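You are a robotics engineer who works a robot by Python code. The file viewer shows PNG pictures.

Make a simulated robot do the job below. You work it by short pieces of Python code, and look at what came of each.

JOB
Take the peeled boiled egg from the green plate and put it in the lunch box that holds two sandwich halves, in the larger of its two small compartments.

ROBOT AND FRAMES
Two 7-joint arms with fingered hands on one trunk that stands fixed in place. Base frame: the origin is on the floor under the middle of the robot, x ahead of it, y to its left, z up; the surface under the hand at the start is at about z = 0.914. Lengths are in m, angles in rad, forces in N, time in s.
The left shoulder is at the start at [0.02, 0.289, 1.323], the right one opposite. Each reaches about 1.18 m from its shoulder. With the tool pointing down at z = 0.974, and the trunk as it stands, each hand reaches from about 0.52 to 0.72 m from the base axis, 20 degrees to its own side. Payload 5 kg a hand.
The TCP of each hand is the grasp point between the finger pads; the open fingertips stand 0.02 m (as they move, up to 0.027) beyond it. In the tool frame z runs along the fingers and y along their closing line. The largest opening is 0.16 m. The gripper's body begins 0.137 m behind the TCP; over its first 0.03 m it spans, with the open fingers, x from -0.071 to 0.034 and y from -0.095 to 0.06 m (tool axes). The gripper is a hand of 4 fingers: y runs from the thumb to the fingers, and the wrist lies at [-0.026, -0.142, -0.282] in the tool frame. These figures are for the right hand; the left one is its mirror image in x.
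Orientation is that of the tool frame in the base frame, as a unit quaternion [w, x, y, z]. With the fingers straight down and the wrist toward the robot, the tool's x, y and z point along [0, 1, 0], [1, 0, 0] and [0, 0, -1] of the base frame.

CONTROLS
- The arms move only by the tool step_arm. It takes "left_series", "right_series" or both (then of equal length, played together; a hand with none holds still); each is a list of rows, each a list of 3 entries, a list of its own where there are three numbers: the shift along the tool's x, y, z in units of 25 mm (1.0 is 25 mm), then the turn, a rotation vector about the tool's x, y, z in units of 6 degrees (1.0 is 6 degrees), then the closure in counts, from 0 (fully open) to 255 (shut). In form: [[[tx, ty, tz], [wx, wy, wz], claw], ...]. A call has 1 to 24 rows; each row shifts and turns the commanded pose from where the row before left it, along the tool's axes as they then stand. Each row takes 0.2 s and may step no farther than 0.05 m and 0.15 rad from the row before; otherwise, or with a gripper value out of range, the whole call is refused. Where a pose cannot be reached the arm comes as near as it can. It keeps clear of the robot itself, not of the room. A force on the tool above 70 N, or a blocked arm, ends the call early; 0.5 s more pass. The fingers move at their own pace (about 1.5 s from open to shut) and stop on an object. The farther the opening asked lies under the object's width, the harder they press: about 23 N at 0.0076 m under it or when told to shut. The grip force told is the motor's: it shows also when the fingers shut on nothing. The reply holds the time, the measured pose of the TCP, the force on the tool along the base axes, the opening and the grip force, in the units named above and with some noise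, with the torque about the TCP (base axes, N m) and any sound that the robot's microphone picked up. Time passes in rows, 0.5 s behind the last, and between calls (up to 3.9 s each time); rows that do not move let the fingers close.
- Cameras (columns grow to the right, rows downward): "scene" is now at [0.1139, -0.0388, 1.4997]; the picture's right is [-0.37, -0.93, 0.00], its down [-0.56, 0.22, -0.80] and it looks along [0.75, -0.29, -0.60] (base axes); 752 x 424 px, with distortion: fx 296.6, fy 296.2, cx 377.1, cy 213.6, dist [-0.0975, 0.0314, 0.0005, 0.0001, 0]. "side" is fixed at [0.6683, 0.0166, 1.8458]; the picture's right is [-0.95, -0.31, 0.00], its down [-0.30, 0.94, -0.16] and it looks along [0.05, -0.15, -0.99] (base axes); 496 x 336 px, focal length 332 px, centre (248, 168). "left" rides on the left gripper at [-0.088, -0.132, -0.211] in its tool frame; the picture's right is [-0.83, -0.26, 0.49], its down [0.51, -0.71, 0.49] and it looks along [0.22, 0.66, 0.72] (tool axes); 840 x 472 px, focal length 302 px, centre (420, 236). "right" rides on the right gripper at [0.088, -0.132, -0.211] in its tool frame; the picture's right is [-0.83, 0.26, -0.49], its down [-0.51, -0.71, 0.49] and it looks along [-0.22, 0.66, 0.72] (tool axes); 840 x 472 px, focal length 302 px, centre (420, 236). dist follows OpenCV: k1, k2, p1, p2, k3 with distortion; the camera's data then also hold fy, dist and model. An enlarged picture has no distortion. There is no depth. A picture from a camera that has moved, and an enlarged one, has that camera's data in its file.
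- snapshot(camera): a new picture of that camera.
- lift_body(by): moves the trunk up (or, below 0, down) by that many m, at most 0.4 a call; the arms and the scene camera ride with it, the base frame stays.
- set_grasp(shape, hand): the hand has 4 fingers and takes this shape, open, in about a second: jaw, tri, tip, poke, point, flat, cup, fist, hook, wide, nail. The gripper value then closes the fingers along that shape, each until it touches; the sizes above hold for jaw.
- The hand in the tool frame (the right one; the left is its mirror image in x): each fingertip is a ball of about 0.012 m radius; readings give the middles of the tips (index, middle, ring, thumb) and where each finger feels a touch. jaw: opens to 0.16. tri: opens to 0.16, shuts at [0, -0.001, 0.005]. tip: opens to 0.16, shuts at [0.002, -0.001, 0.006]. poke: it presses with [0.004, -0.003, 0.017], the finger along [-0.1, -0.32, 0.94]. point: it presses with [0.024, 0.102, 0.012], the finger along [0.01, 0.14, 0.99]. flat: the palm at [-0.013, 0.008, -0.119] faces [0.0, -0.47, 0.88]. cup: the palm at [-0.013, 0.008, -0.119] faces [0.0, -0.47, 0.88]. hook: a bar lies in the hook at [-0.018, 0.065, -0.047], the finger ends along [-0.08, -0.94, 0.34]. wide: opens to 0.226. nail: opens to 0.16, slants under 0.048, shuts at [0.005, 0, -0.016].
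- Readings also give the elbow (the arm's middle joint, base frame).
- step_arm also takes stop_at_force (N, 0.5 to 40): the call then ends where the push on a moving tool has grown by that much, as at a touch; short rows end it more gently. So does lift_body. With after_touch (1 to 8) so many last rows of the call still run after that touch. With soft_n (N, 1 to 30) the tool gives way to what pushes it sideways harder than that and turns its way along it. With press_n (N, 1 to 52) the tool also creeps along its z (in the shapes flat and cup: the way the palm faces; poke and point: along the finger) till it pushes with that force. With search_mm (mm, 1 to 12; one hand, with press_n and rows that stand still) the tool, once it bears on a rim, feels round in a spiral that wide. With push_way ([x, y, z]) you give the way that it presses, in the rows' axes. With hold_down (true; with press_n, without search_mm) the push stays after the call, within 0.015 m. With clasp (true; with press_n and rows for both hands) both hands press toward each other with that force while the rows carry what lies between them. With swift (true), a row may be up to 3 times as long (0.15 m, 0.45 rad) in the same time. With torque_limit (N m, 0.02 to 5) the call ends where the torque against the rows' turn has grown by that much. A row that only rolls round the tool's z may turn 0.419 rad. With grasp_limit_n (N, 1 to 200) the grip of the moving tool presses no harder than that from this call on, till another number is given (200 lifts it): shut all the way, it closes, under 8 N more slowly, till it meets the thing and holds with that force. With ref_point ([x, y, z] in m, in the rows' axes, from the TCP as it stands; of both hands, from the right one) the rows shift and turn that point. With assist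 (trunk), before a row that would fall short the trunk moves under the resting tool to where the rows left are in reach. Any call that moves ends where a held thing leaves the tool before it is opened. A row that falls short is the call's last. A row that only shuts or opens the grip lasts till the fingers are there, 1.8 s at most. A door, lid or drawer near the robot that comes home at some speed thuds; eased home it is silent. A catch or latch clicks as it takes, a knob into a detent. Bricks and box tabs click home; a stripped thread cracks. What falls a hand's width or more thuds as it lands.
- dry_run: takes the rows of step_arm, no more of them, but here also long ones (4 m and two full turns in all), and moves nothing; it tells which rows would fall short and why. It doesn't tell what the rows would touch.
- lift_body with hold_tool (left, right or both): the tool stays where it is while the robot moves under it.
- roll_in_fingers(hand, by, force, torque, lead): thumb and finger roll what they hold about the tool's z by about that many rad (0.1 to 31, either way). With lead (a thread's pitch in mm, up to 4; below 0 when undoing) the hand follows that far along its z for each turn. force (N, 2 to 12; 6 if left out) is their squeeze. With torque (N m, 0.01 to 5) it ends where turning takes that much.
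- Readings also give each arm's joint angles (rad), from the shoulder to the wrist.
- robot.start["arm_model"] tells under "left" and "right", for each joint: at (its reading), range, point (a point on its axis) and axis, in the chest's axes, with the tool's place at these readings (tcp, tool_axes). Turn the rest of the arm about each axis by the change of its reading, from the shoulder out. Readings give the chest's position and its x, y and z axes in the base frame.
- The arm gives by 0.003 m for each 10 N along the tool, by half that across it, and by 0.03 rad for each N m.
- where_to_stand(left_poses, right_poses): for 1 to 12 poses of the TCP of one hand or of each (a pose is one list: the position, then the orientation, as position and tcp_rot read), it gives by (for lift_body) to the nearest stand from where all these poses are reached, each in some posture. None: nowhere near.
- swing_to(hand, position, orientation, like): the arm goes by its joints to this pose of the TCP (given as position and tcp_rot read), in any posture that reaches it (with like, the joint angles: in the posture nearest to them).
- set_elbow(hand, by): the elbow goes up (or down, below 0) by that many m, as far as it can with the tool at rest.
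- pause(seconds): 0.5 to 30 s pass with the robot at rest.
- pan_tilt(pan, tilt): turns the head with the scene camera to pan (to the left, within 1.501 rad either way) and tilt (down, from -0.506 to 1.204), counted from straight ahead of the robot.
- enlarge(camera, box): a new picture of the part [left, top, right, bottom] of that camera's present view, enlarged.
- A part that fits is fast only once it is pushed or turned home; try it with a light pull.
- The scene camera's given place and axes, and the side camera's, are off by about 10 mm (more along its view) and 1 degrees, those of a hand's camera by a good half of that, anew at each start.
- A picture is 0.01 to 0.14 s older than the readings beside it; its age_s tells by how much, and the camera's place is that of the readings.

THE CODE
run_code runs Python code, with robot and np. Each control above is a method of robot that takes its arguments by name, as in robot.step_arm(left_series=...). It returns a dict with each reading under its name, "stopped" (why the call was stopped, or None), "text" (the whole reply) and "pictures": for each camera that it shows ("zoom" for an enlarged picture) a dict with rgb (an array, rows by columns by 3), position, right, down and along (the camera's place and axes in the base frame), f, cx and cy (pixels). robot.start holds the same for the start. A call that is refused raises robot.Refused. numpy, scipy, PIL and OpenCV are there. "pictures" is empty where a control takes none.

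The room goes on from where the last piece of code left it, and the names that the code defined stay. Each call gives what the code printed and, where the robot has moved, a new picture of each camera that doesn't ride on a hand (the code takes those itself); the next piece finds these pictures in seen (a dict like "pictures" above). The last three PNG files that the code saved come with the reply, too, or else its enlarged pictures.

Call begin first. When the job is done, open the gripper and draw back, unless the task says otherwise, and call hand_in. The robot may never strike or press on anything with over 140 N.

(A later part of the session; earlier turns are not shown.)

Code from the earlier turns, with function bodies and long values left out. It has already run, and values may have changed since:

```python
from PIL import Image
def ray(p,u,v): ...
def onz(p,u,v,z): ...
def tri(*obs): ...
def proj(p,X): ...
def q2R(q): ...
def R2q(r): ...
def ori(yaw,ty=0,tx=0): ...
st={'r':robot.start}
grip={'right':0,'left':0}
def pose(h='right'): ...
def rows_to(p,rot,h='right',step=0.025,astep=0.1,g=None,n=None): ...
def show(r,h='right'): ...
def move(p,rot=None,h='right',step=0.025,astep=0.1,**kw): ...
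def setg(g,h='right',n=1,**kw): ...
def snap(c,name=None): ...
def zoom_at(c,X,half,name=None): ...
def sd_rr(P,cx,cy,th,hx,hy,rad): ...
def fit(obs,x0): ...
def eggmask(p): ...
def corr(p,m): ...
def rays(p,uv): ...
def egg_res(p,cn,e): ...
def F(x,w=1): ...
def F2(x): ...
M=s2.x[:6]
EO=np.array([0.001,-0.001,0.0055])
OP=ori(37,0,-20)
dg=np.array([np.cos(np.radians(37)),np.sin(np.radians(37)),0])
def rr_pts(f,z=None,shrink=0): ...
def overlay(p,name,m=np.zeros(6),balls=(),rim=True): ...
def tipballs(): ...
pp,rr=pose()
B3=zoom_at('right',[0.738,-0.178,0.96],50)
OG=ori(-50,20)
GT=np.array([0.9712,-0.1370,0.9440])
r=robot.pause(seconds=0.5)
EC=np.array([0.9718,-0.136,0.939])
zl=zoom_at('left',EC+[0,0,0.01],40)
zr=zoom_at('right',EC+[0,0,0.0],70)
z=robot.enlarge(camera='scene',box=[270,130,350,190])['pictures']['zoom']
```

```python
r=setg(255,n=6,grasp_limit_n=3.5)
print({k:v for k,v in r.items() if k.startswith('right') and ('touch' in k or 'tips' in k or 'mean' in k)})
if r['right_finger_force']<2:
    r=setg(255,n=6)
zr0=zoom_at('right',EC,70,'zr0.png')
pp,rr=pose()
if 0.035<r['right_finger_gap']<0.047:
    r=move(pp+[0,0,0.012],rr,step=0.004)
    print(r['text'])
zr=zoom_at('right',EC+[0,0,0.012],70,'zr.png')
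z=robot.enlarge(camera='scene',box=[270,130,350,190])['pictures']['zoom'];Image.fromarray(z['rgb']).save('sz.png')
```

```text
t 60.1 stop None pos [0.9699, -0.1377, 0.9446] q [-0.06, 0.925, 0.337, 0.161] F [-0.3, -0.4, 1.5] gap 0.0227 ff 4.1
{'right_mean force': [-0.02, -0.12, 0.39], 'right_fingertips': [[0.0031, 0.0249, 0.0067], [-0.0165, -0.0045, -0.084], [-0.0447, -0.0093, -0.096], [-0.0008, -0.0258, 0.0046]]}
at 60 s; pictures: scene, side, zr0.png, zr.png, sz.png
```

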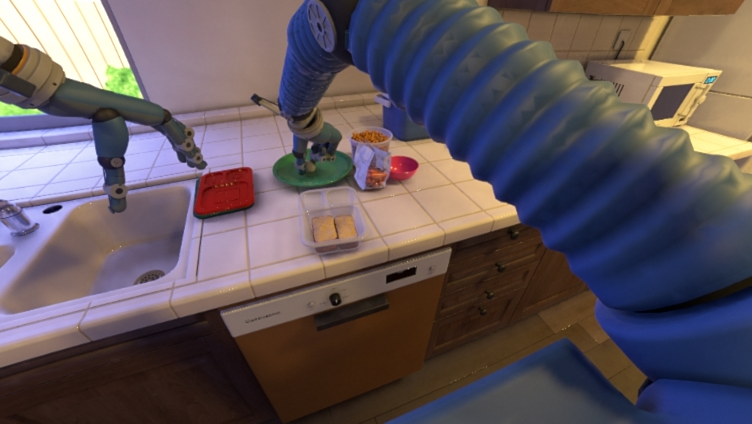

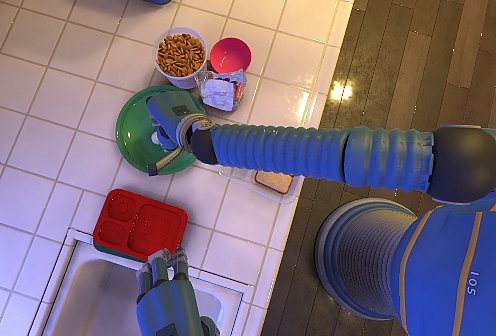

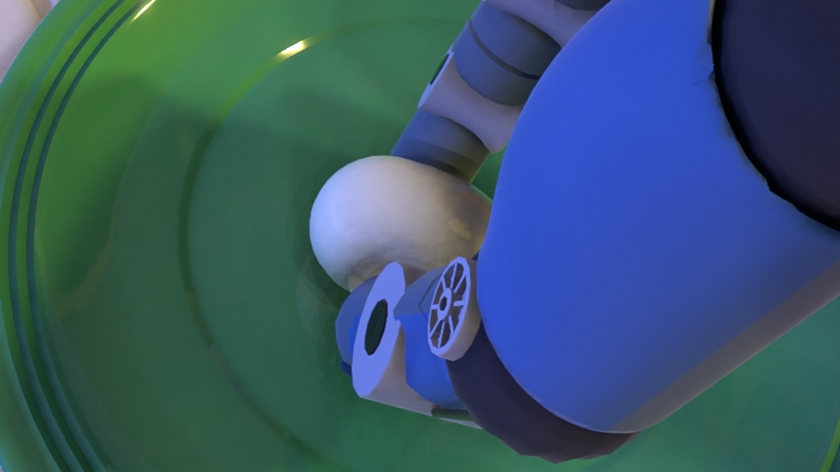

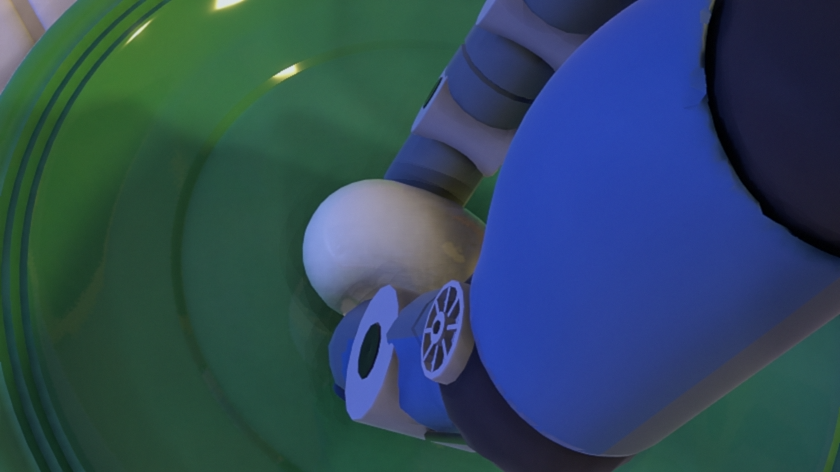

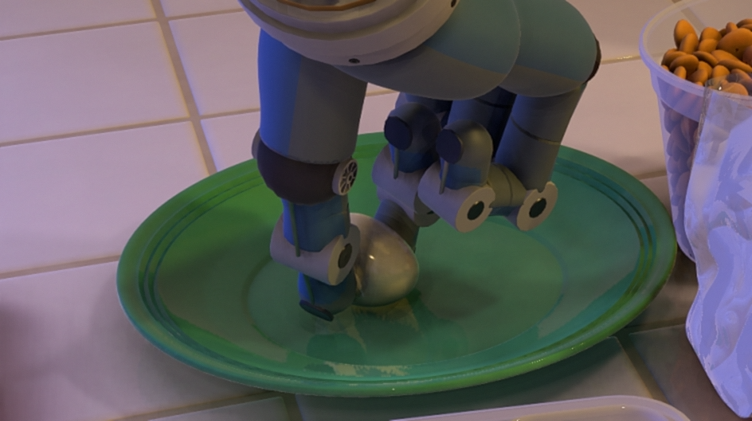

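```python
r=setg(203,n=3,grasp_limit_n=2.0)
print(r['text'])
zr=zoom_at('right',EC,70,'zr.png')
z=robot.enlarge(camera='scene',box=[270,130,350,190])['pictures']['zoom'];Image.fromarray(z['rgb']).save('sz.png')
```

```text
t 61.9 stop None pos [0.9699, -0.1376, 0.9444] q [-0.06, 0.925, 0.337, 0.161] F [-0.2, 0.0, -0.5] gap 0.0321 ff 1.7
time: 61.9
left_position: [0.7389, 0.2017, 1.0913]
left_tcp_rot: [0.001, 0.923, 0.384, 0.0]
left_contact_force: [1.1, -0.2, -0.7]
left_mean force: [0.06, 0.02, -0.11]
left_moment: [0.01, 0.0, -0.02]
left_finger_gap: 0.1596
left_finger_force: 0.1
left_shape: jaw
left_fingertips: [[-0.0112, 0.0908, 0.0049], [0.0182, 0.0917, 0.0055], [0.0483, 0.0935, -0.0006], [-0.001, -0.0924, 0.0032]]
left_joint angles: [2.525, 0.4, 0.374, 1.62, -0.154, -0.518, -0.707]
left_elbow: [0.287, 0.4506, 1.5414]
right_position: [0.9699, -0.1376, 0.9444]
right_tcp_rot: [-0.06, 0.925, 0.337, 0.161]
right_contact_force: [-0.2, 0.0, -0.5]
right_mean force: [-0.28, 0.08, 0.38]
right_moment: [0.01, -0.01, 0.01]
right_finger_gap: 0.0321
right_finger_force: 1.7
right_shape: tip
right_fingertips: [[0.0022, 0.0289, 0.007], [-0.0144, -0.006, -0.0804], [-0.0444, -0.0104, -0.0921], [0.0, -0.0308, 0.0057]]
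right_joint angles: [2.073, -0.342, -0.131, 1.065, -0.44, -0.482, 1.651]
right_elbow: [0.4077, -0.1438, 1.3974]
right joints allow a turn about the tool's z of: [0.524, -1.047]
trunk travel left (down, up): [-0.224, 0.466]
chest position: [0.0108, 0.0007, 1.222]
chest axes: [[1.0, 0.0, -0.0091], [0.0, 1.0, -0.0016], [0.0091, 0.0016, 1.0]]
head pan, tilt: [-0.375, 0.632]
at 62 s; pictures: scene, side, zr.png, sz.png
```

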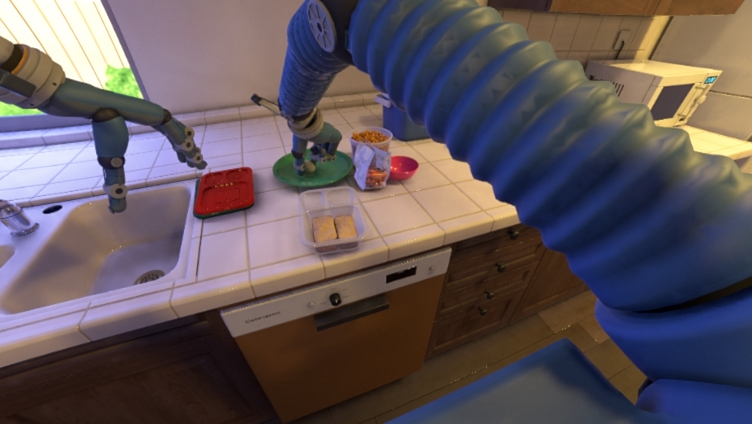

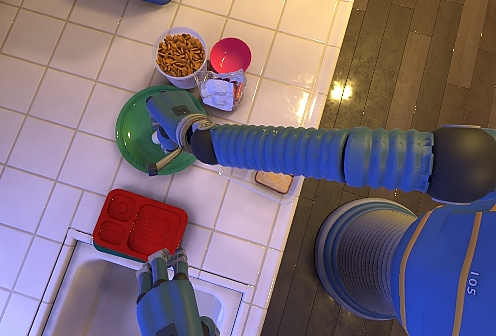

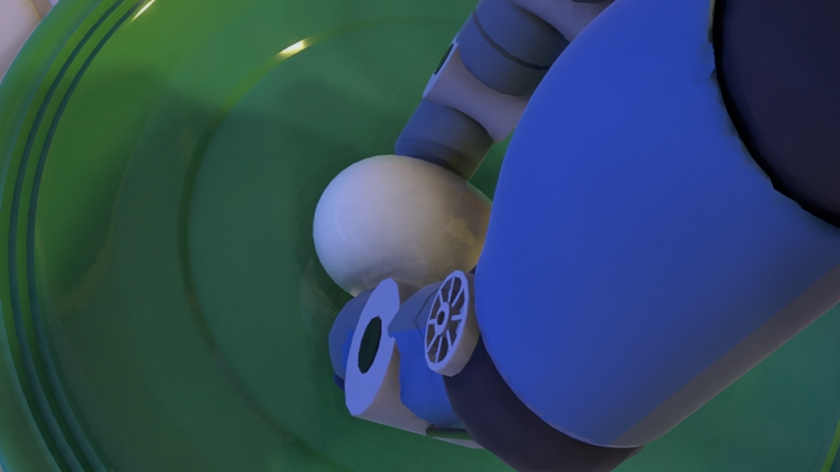

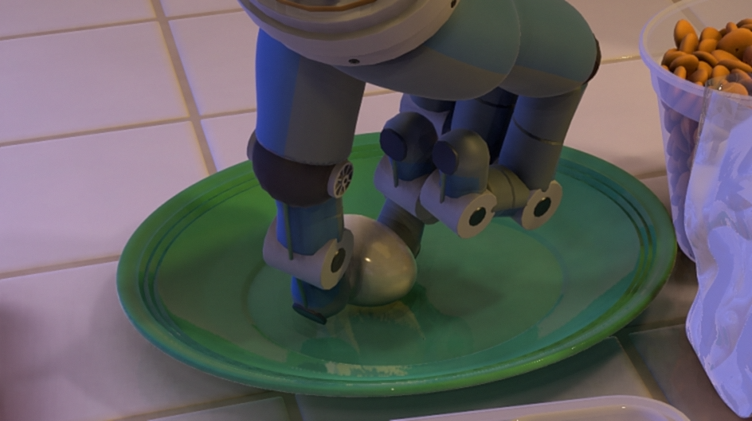

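```python
pp,rr=pose()
r=move(pp+[0,0,0.012],rr,step=0.003)
BOX=[330,240,510,360]
def hz(name=None):
    z=robot.enlarge(camera='right',box=BOX)['pictures']['zoom']
    if name: Image.fromarray(z['rgb']).save(name)
    return z
h0=hz('h0.png')
r=robot.pause(seconds=2);st['r']=r;show(r);print(r.get('right_mean force'))
h1=hz('h1.png')
z=robot.enlarge(camera='scene',box=[270,130,350,190])['pictures']['zoom'];Image.fromarray(z['rgb']).save('sz.png')
```

```text
t 63.2 stop None pos [0.968, -0.1381, 0.956] q [-0.06, 0.925, 0.337, 0.161] F [-0.1, 0.7, 0.0] gap 0.0314 ff 0.8
t 65.2 stop None pos [0.9682, -0.1383, 0.956] q [-0.06, 0.925, 0.337, 0.161] F [0.3, 0.2, 0.2] gap 0.0314 ff 0.7
[-0.15, 0.23, -0.65]
at 65 s; pictures: scene, side, h0.png, h1.png, sz.png
```

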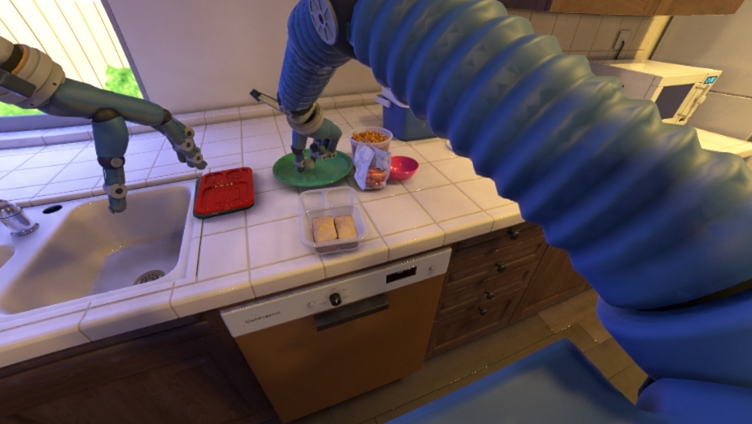

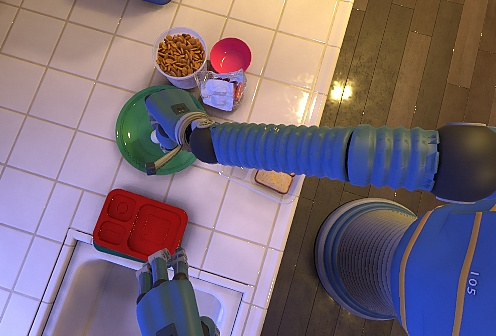

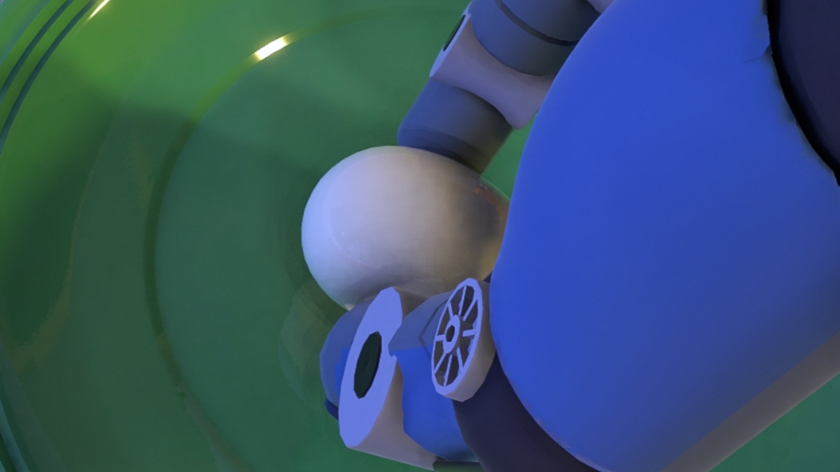

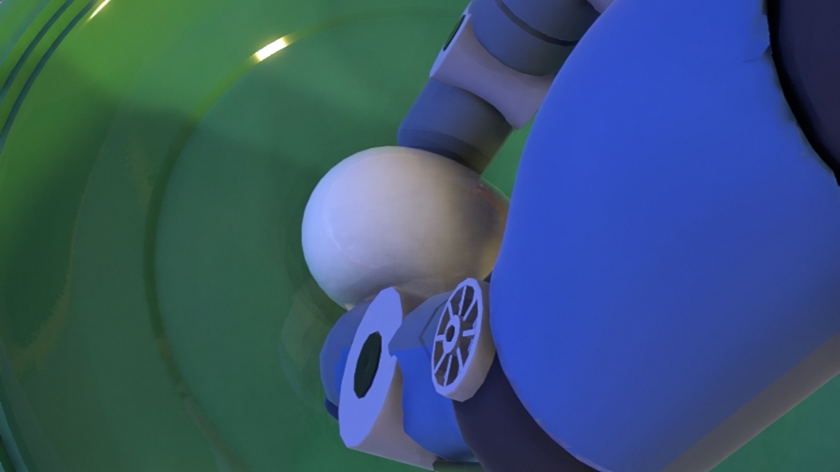

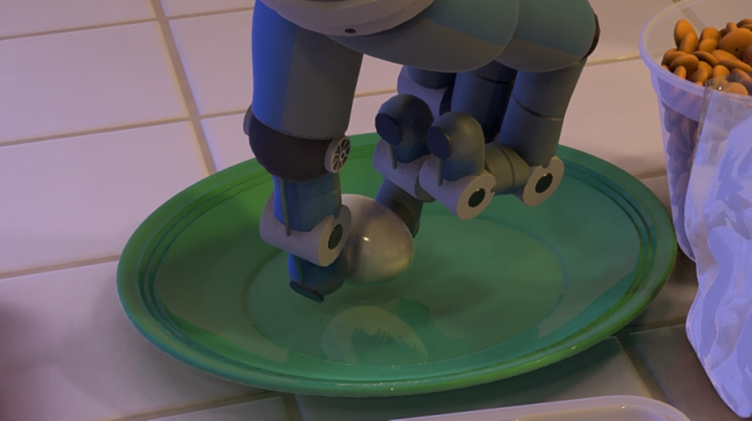

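```python
WP=[([0.955,-0.132,1.0],ori(-48,19)),([0.86,-0.11,1.015],ori(-8,8,-8)),([0.78,-0.145,1.02],ori(37,0,-20)),([0.7445,-0.173,1.012],OP)]
p0,r0=pose();rows=[]
for p,o in WP:
    rows.append([(r0.inv().apply(np.array(p)-p0)/0.025).tolist(),(np.degrees((r0.inv()*o).as_rotvec())/6).tolist(),203]);p0,r0=np.array(p),o
d=robot.dry_run(right_series=rows)['text'];print(d)
r=setg(209,n=2,grasp_limit_n=2.0)
hz('h0.png')
if 'every row is in reach' in d:
    for p,o in WP:
        r=move(p,o,step=0.011,astep=0.05)
        if r['stopped']: break
h1=hz('h1.png')
pp,rr=pose()
zl=zoom_at('left',pp+[0,0,-0.02],55);overlay(zl,'zl.png',balls=tipballs())
print(r['right_fingertips'],r['right_joint angles'])
```

```text
every row is in reach
right fingertips at the last pose, as now bent (base frame): [[0.769, -0.153, 1.016], [0.729, -0.205, 1.081], [0.739, -0.233, 1.091], [0.725, -0.189, 0.997]]
t 65.9 stop None pos [0.9682, -0.1383, 0.9559] q [-0.06, 0.925, 0.337, 0.161] F [0.0, 0.3, -0.9] gap 0.0336 ff 1.4
t 67.4 stop None pos [0.9556, -0.1329, 1.0018] q [-0.059, 0.921, 0.353, 0.157] F [-0.1, 0.4, -1.5] gap 0.0336 ff 2.3
t 70.9 stop None pos [0.8599, -0.1081, 1.0146] q [0.006, 0.754, 0.649, 0.098] F [-0.1, -0.5, -0.4] gap 0.0336 ff 2.4
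t 74.9 stop None pos [0.78, -0.1457, 1.0203] q [0.078, 0.437, 0.883, 0.154] F [0.0, -0.6, -0.2] gap 0.0336 ff 1.5
t 76.4 stop None pos [0.7439, -0.1753, 1.0128] q [0.078, 0.438, 0.882, 0.155] F [-0.1, 0.6, -0.3] gap 0.0336 ff 1.9
[[0.002, 0.0283, 0.0053], [-0.0151, -0.0059, -0.0799], [-0.0438, -0.0106, -0.0924], [0.0002, -0.0286, 0.0037]] [2.501, -0.002, -0.11, 1.925, -1.173, 0.705, 0.672]
at 76 s; pictures: scene, side, h0.png, h1.png, zl.png
```

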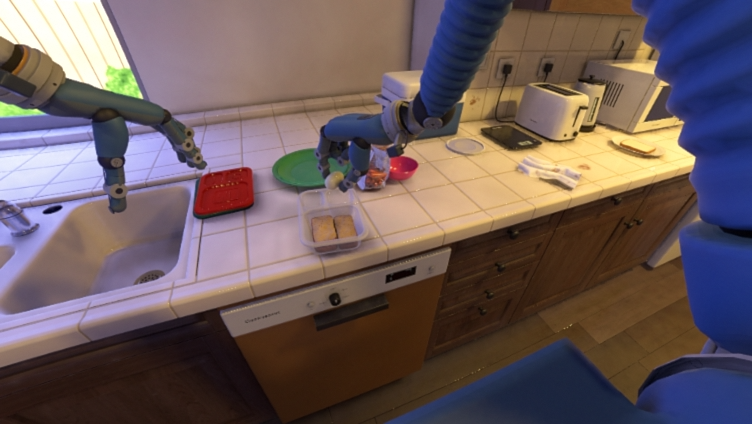

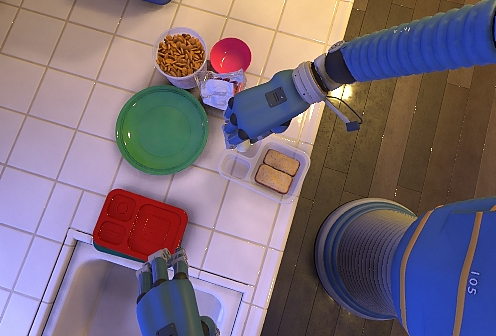

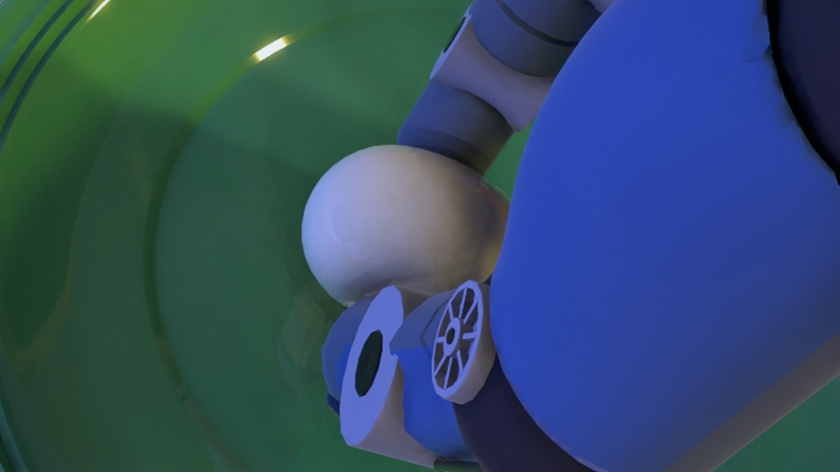

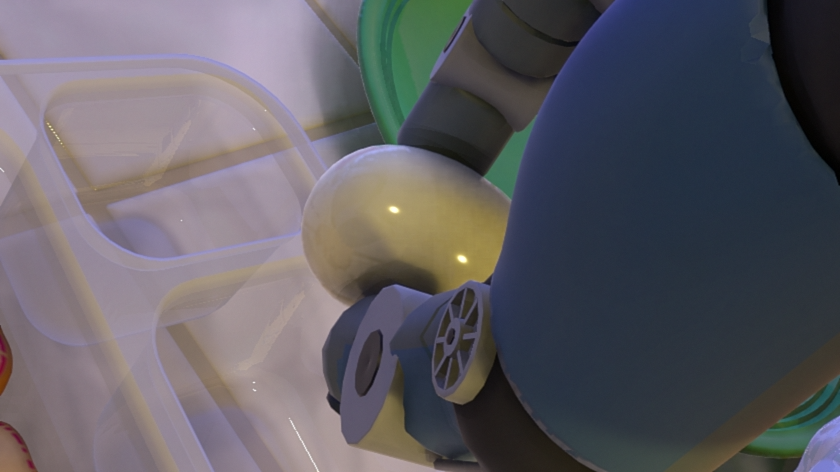

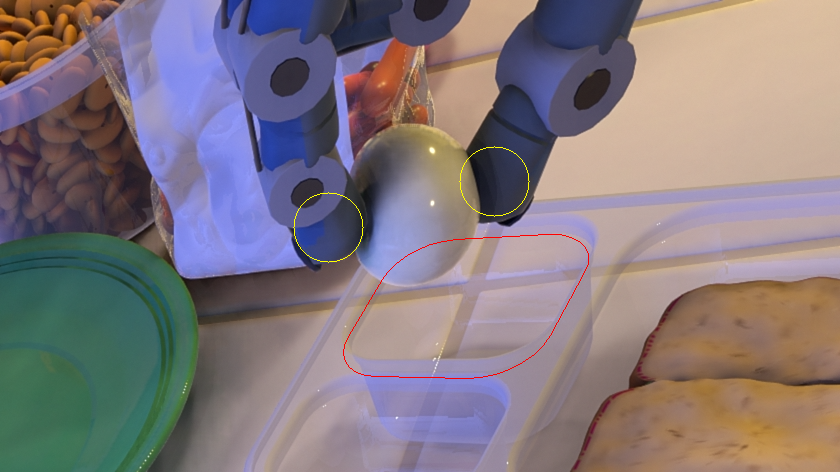

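```python
r=move([0.7422,-0.1762,0.988],OP,step=0.005,stop_at_force=2.2)
if not r['stopped']:
    r=move([0.7422,-0.1762,0.975],OP,step=0.0015,stop_at_force=1.8)
r=robot.pause(seconds=0.5);st['r']=r;show(r);print(r.get('right_mean force'),[b[0] for b in tipballs()])
pp,rr=pose()
zl=zoom_at('left',pp+[0,0,-0.02],50,'zl.png')
hz('h1.png')
z=robot.enlarge(camera='scene',box=[295,160,375,225])['pictures']['zoom'];Image.fromarray(z['rgb']).save('sz.png')
```

```text
t 78.0 stop None pos [0.7429, -0.1754, 0.9862] q [0.076, 0.441, 0.88, 0.157] F [-0.3, 0.2, -0.5] gap 0.0336 ff 2.3
t 80.0 stop None pos [0.742, -0.176, 0.9753] q [0.076, 0.441, 0.88, 0.157] F [0.4, 0.3, -1.3] gap 0.0336 ff 2.0
t 80.5 stop None pos [0.742, -0.1759, 0.9754] q [0.076, 0.441, 0.88, 0.157] F [0.1, 0.8, 0.1] gap 0.0336 ff 1.8
[0.37, 0.12, -0.15] [array([ 0.7636, -0.1573,  0.9802]), array([ 0.7214, -0.191 ,  0.9621])]
at 80 s; pictures: scene, side, zl.png, h1.png, sz.png
```

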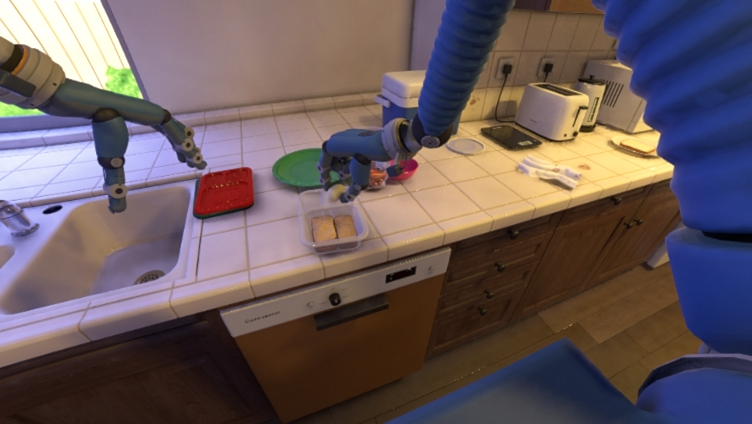

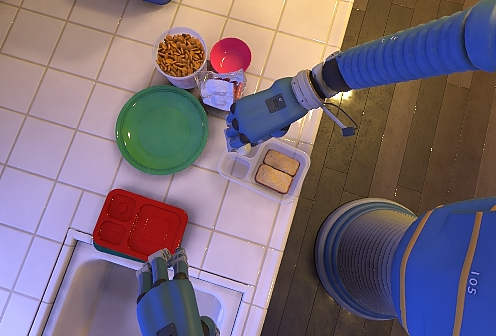

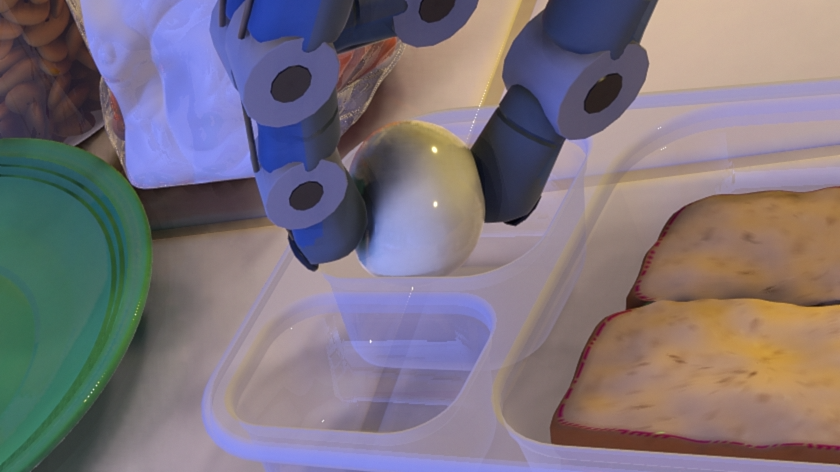

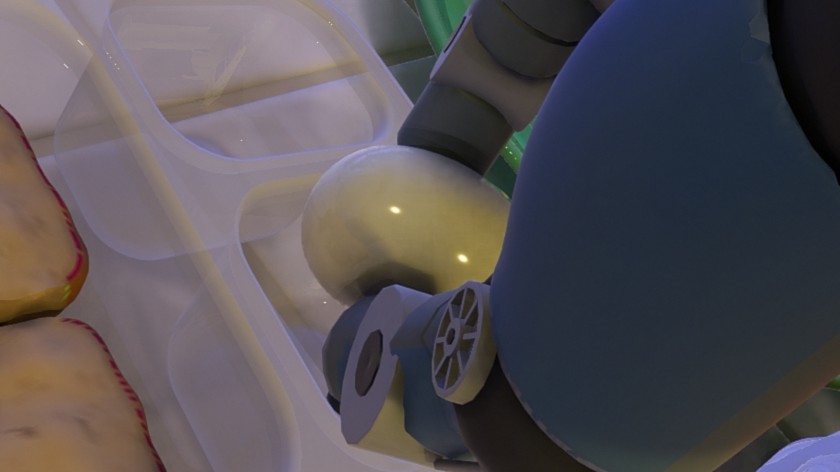

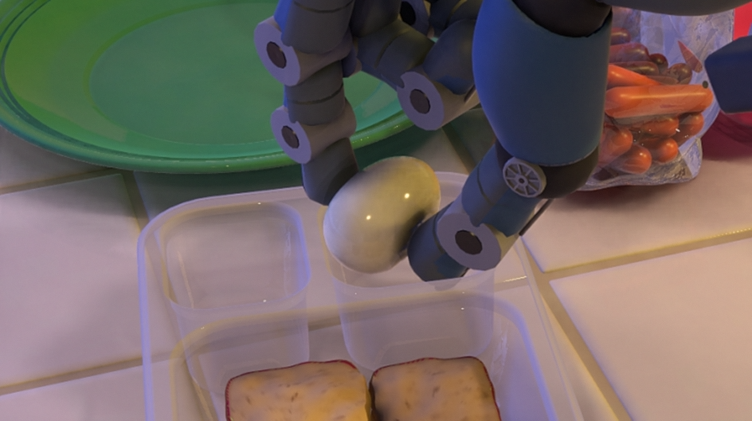

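```python
pp,rr=pose()
r=move(pp+[0.0003,0,-0.004],rr,step=0.001,stop_at_force=1.5)
r=robot.pause(seconds=0.5);st['r']=r;show(r);print(r.get('right_mean force'))
pp,rr=pose()
zoom_at('left',pp+[0,0,-0.02],50,'zl0.png')
sh=(rr.inv().apply(0.0012*dg+np.array([0,0,0.0003]))/0.025).tolist()
for g in (197,191,185):
    grip['right']=g
    r=robot.step_arm(right_series=[[sh,[0,0,0],g],[[0,0,0],[0,0,0],g]]);st['r']=r;show(r)
    print([l for l in r['text'].split('\n') if 'sound' in l or 'heard' in l or 'touch' in l])
zoom_at('left',pp+[0,0,-0.02],50,'zl.png')
hz('h1.png')
```

```text
t 82.2 stop stopped in row 5 (right hand): the force on the tool changed by as much as was asked; the commanded pose now lies on the row's line, as far along as the tool got pos [0.7424, -0.1757, 0.9729] q [0.076, 0.441, 0.88, 0.157] F [-0.2, 0.7, 0.3] gap 0.0337 ff 1.2
t 82.7 stop None pos [0.7406, -0.1757, 0.9727] q [0.076, 0.441, 0.88, 0.157] F [0.9, 0.1, 0.7] gap 0.0329 ff 1.8
[0.1, 0.01, -0.02]
t 83.7 stop None pos [0.7441, -0.1752, 0.9742] q [0.076, 0.441, 0.88, 0.157] F [0.2, 0.6, -0.1] gap 0.0372 ff 0.0
['right_touch: [-, -, -, [0.0001, -0.0531, -0.0098]]']
t 84.5 stop None pos [0.744, -0.1736, 0.9733] q [0.076, 0.441, 0.88, 0.157] F [1.2, 0.7, 1.6] gap 0.041 ff 0.1
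['right_touch: [-, -, -, [0.0, -0.0558, -0.0107]]']
t 85.5 stop None pos [0.7443, -0.1741, 0.9736] q [0.076, 0.441, 0.88, 0.157] F [0.7, 0.9, 1.4] gap 0.0448 ff 0.1
['right_touch: [-, -, -, [0.0008, -0.0601, -0.0128]]']
at 85 s; pictures: scene, side, zl0.png, zl.png, h1.png
```

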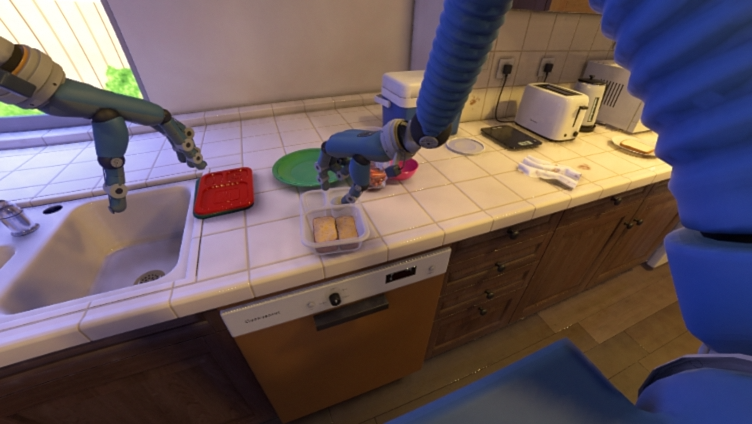

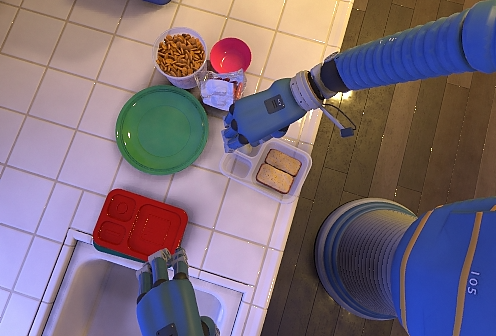

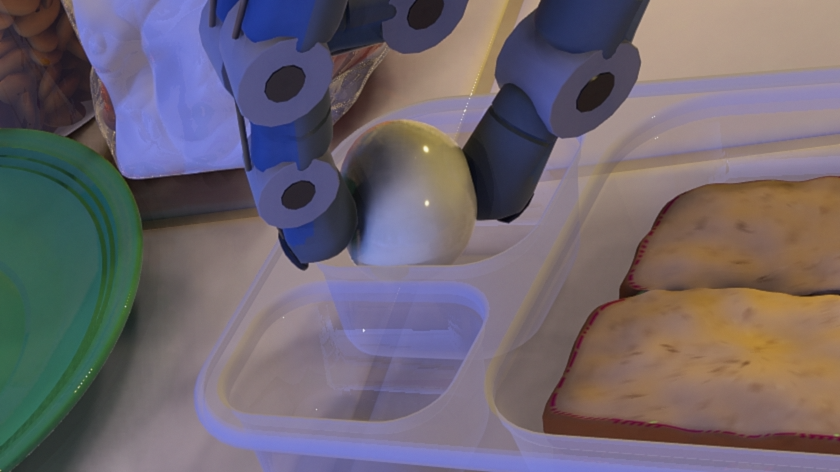

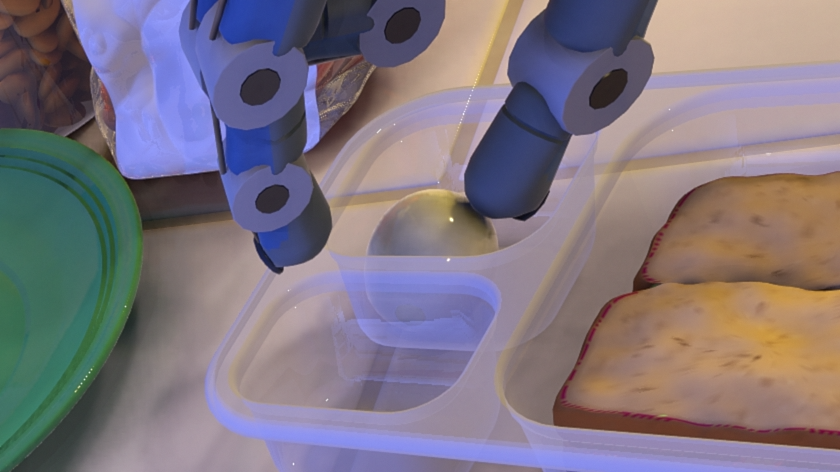

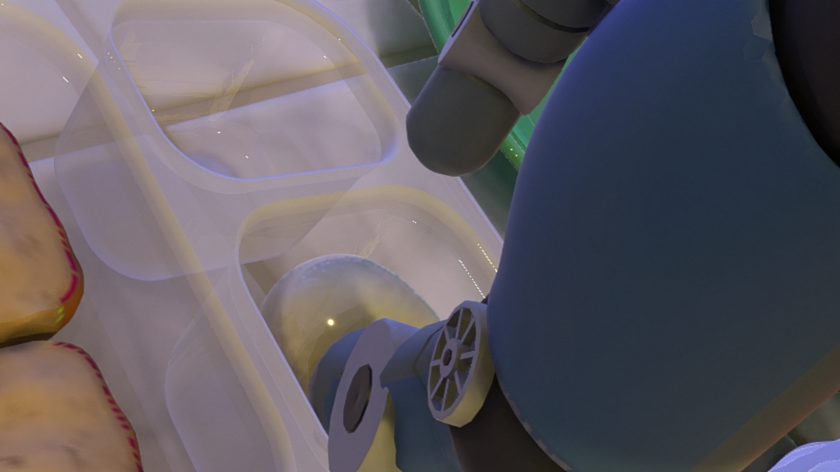

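```python
pp,rr=pose()
r=move(pp+[0,0,0.03],rr,step=0.005)
r=move([0.78,-0.20,1.10],ori(10))
r=robot.pause(seconds=1);st['r']=r
zoom_at('right',[0.733,-0.18,0.94],60,'f1.png')
zoom_at('left',[0.72,-0.17,0.94],70,'f2.png')
r=move([0.68,-0.40,1.14],ori(0))
r=setg(0,grasp_limit_n=200)
r=move([0.755,0.215,1.15],ori(0),h='left')
r=robot.pause(seconds=2);st['r']=r
z=robot.enlarge(camera='side',box=[205,110,325,215])['pictures']['zoom'];Image.fromarray(z['rgb']).save('f3.png')
```

```text
t 87.4 stop None pos [0.7449, -0.1734, 1.0048] q [0.076, 0.441, 0.88, 0.157] F [0.1, 0.6, 0.2] gap 0.0446 ff 0.1
t 89.1 stop None pos [0.7814, -0.1993, 1.1002] q [0.004, 0.641, 0.768, -0.004] F [0.1, -0.6, 0.3] gap 0.0446 ff 0.0
t 93.3 stop None pos [0.6812, -0.4011, 1.1394] q [-0.003, 0.708, 0.706, -0.001] F [0.0, 0.1, -0.6] gap 0.0446 ff 0.0
t 98.4 stop None pos [0.6812, -0.4011, 1.1393] q [-0.003, 0.708, 0.706, -0.001] F [0.2, 0.5, -1.0] gap 0.1473 ff 0.1
t 101.7 stop None pos [0.7545, 0.2143, 1.1506] q [0.002, 0.707, 0.707, 0.0] F [-0.2, -0.5, 0.5] gap 0.1596 ff 0.1
at 105 s; pictures: scene, side, f1.png, f2.png, f3.png
```

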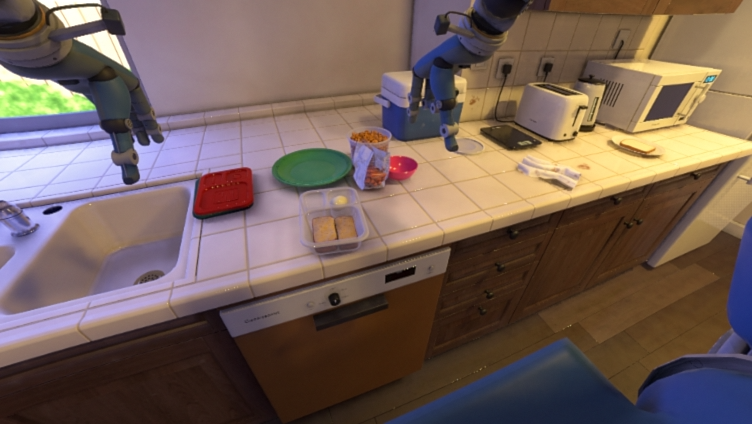

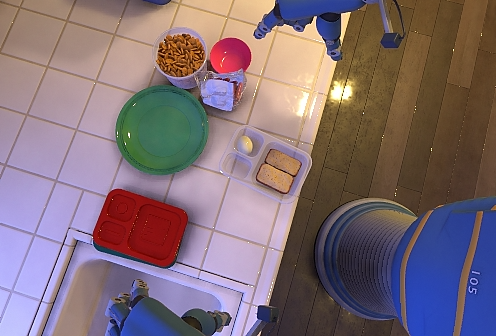

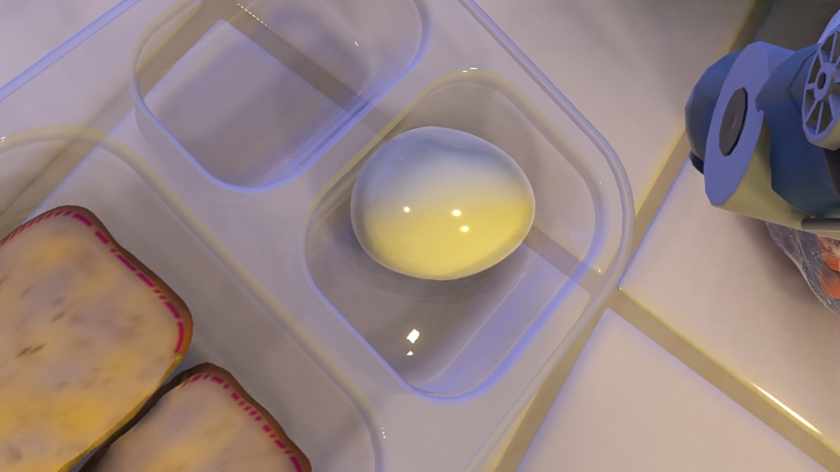

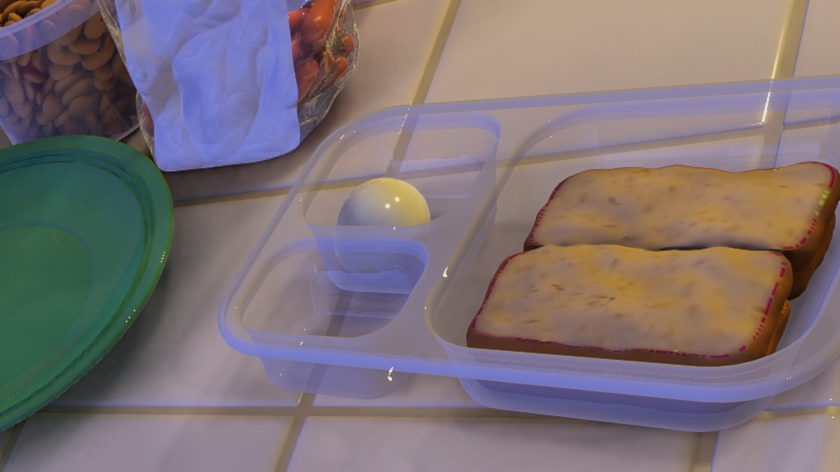

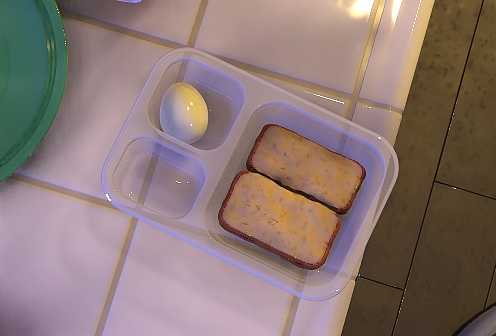

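Request:
hand_in()

```text
Handed in.
```

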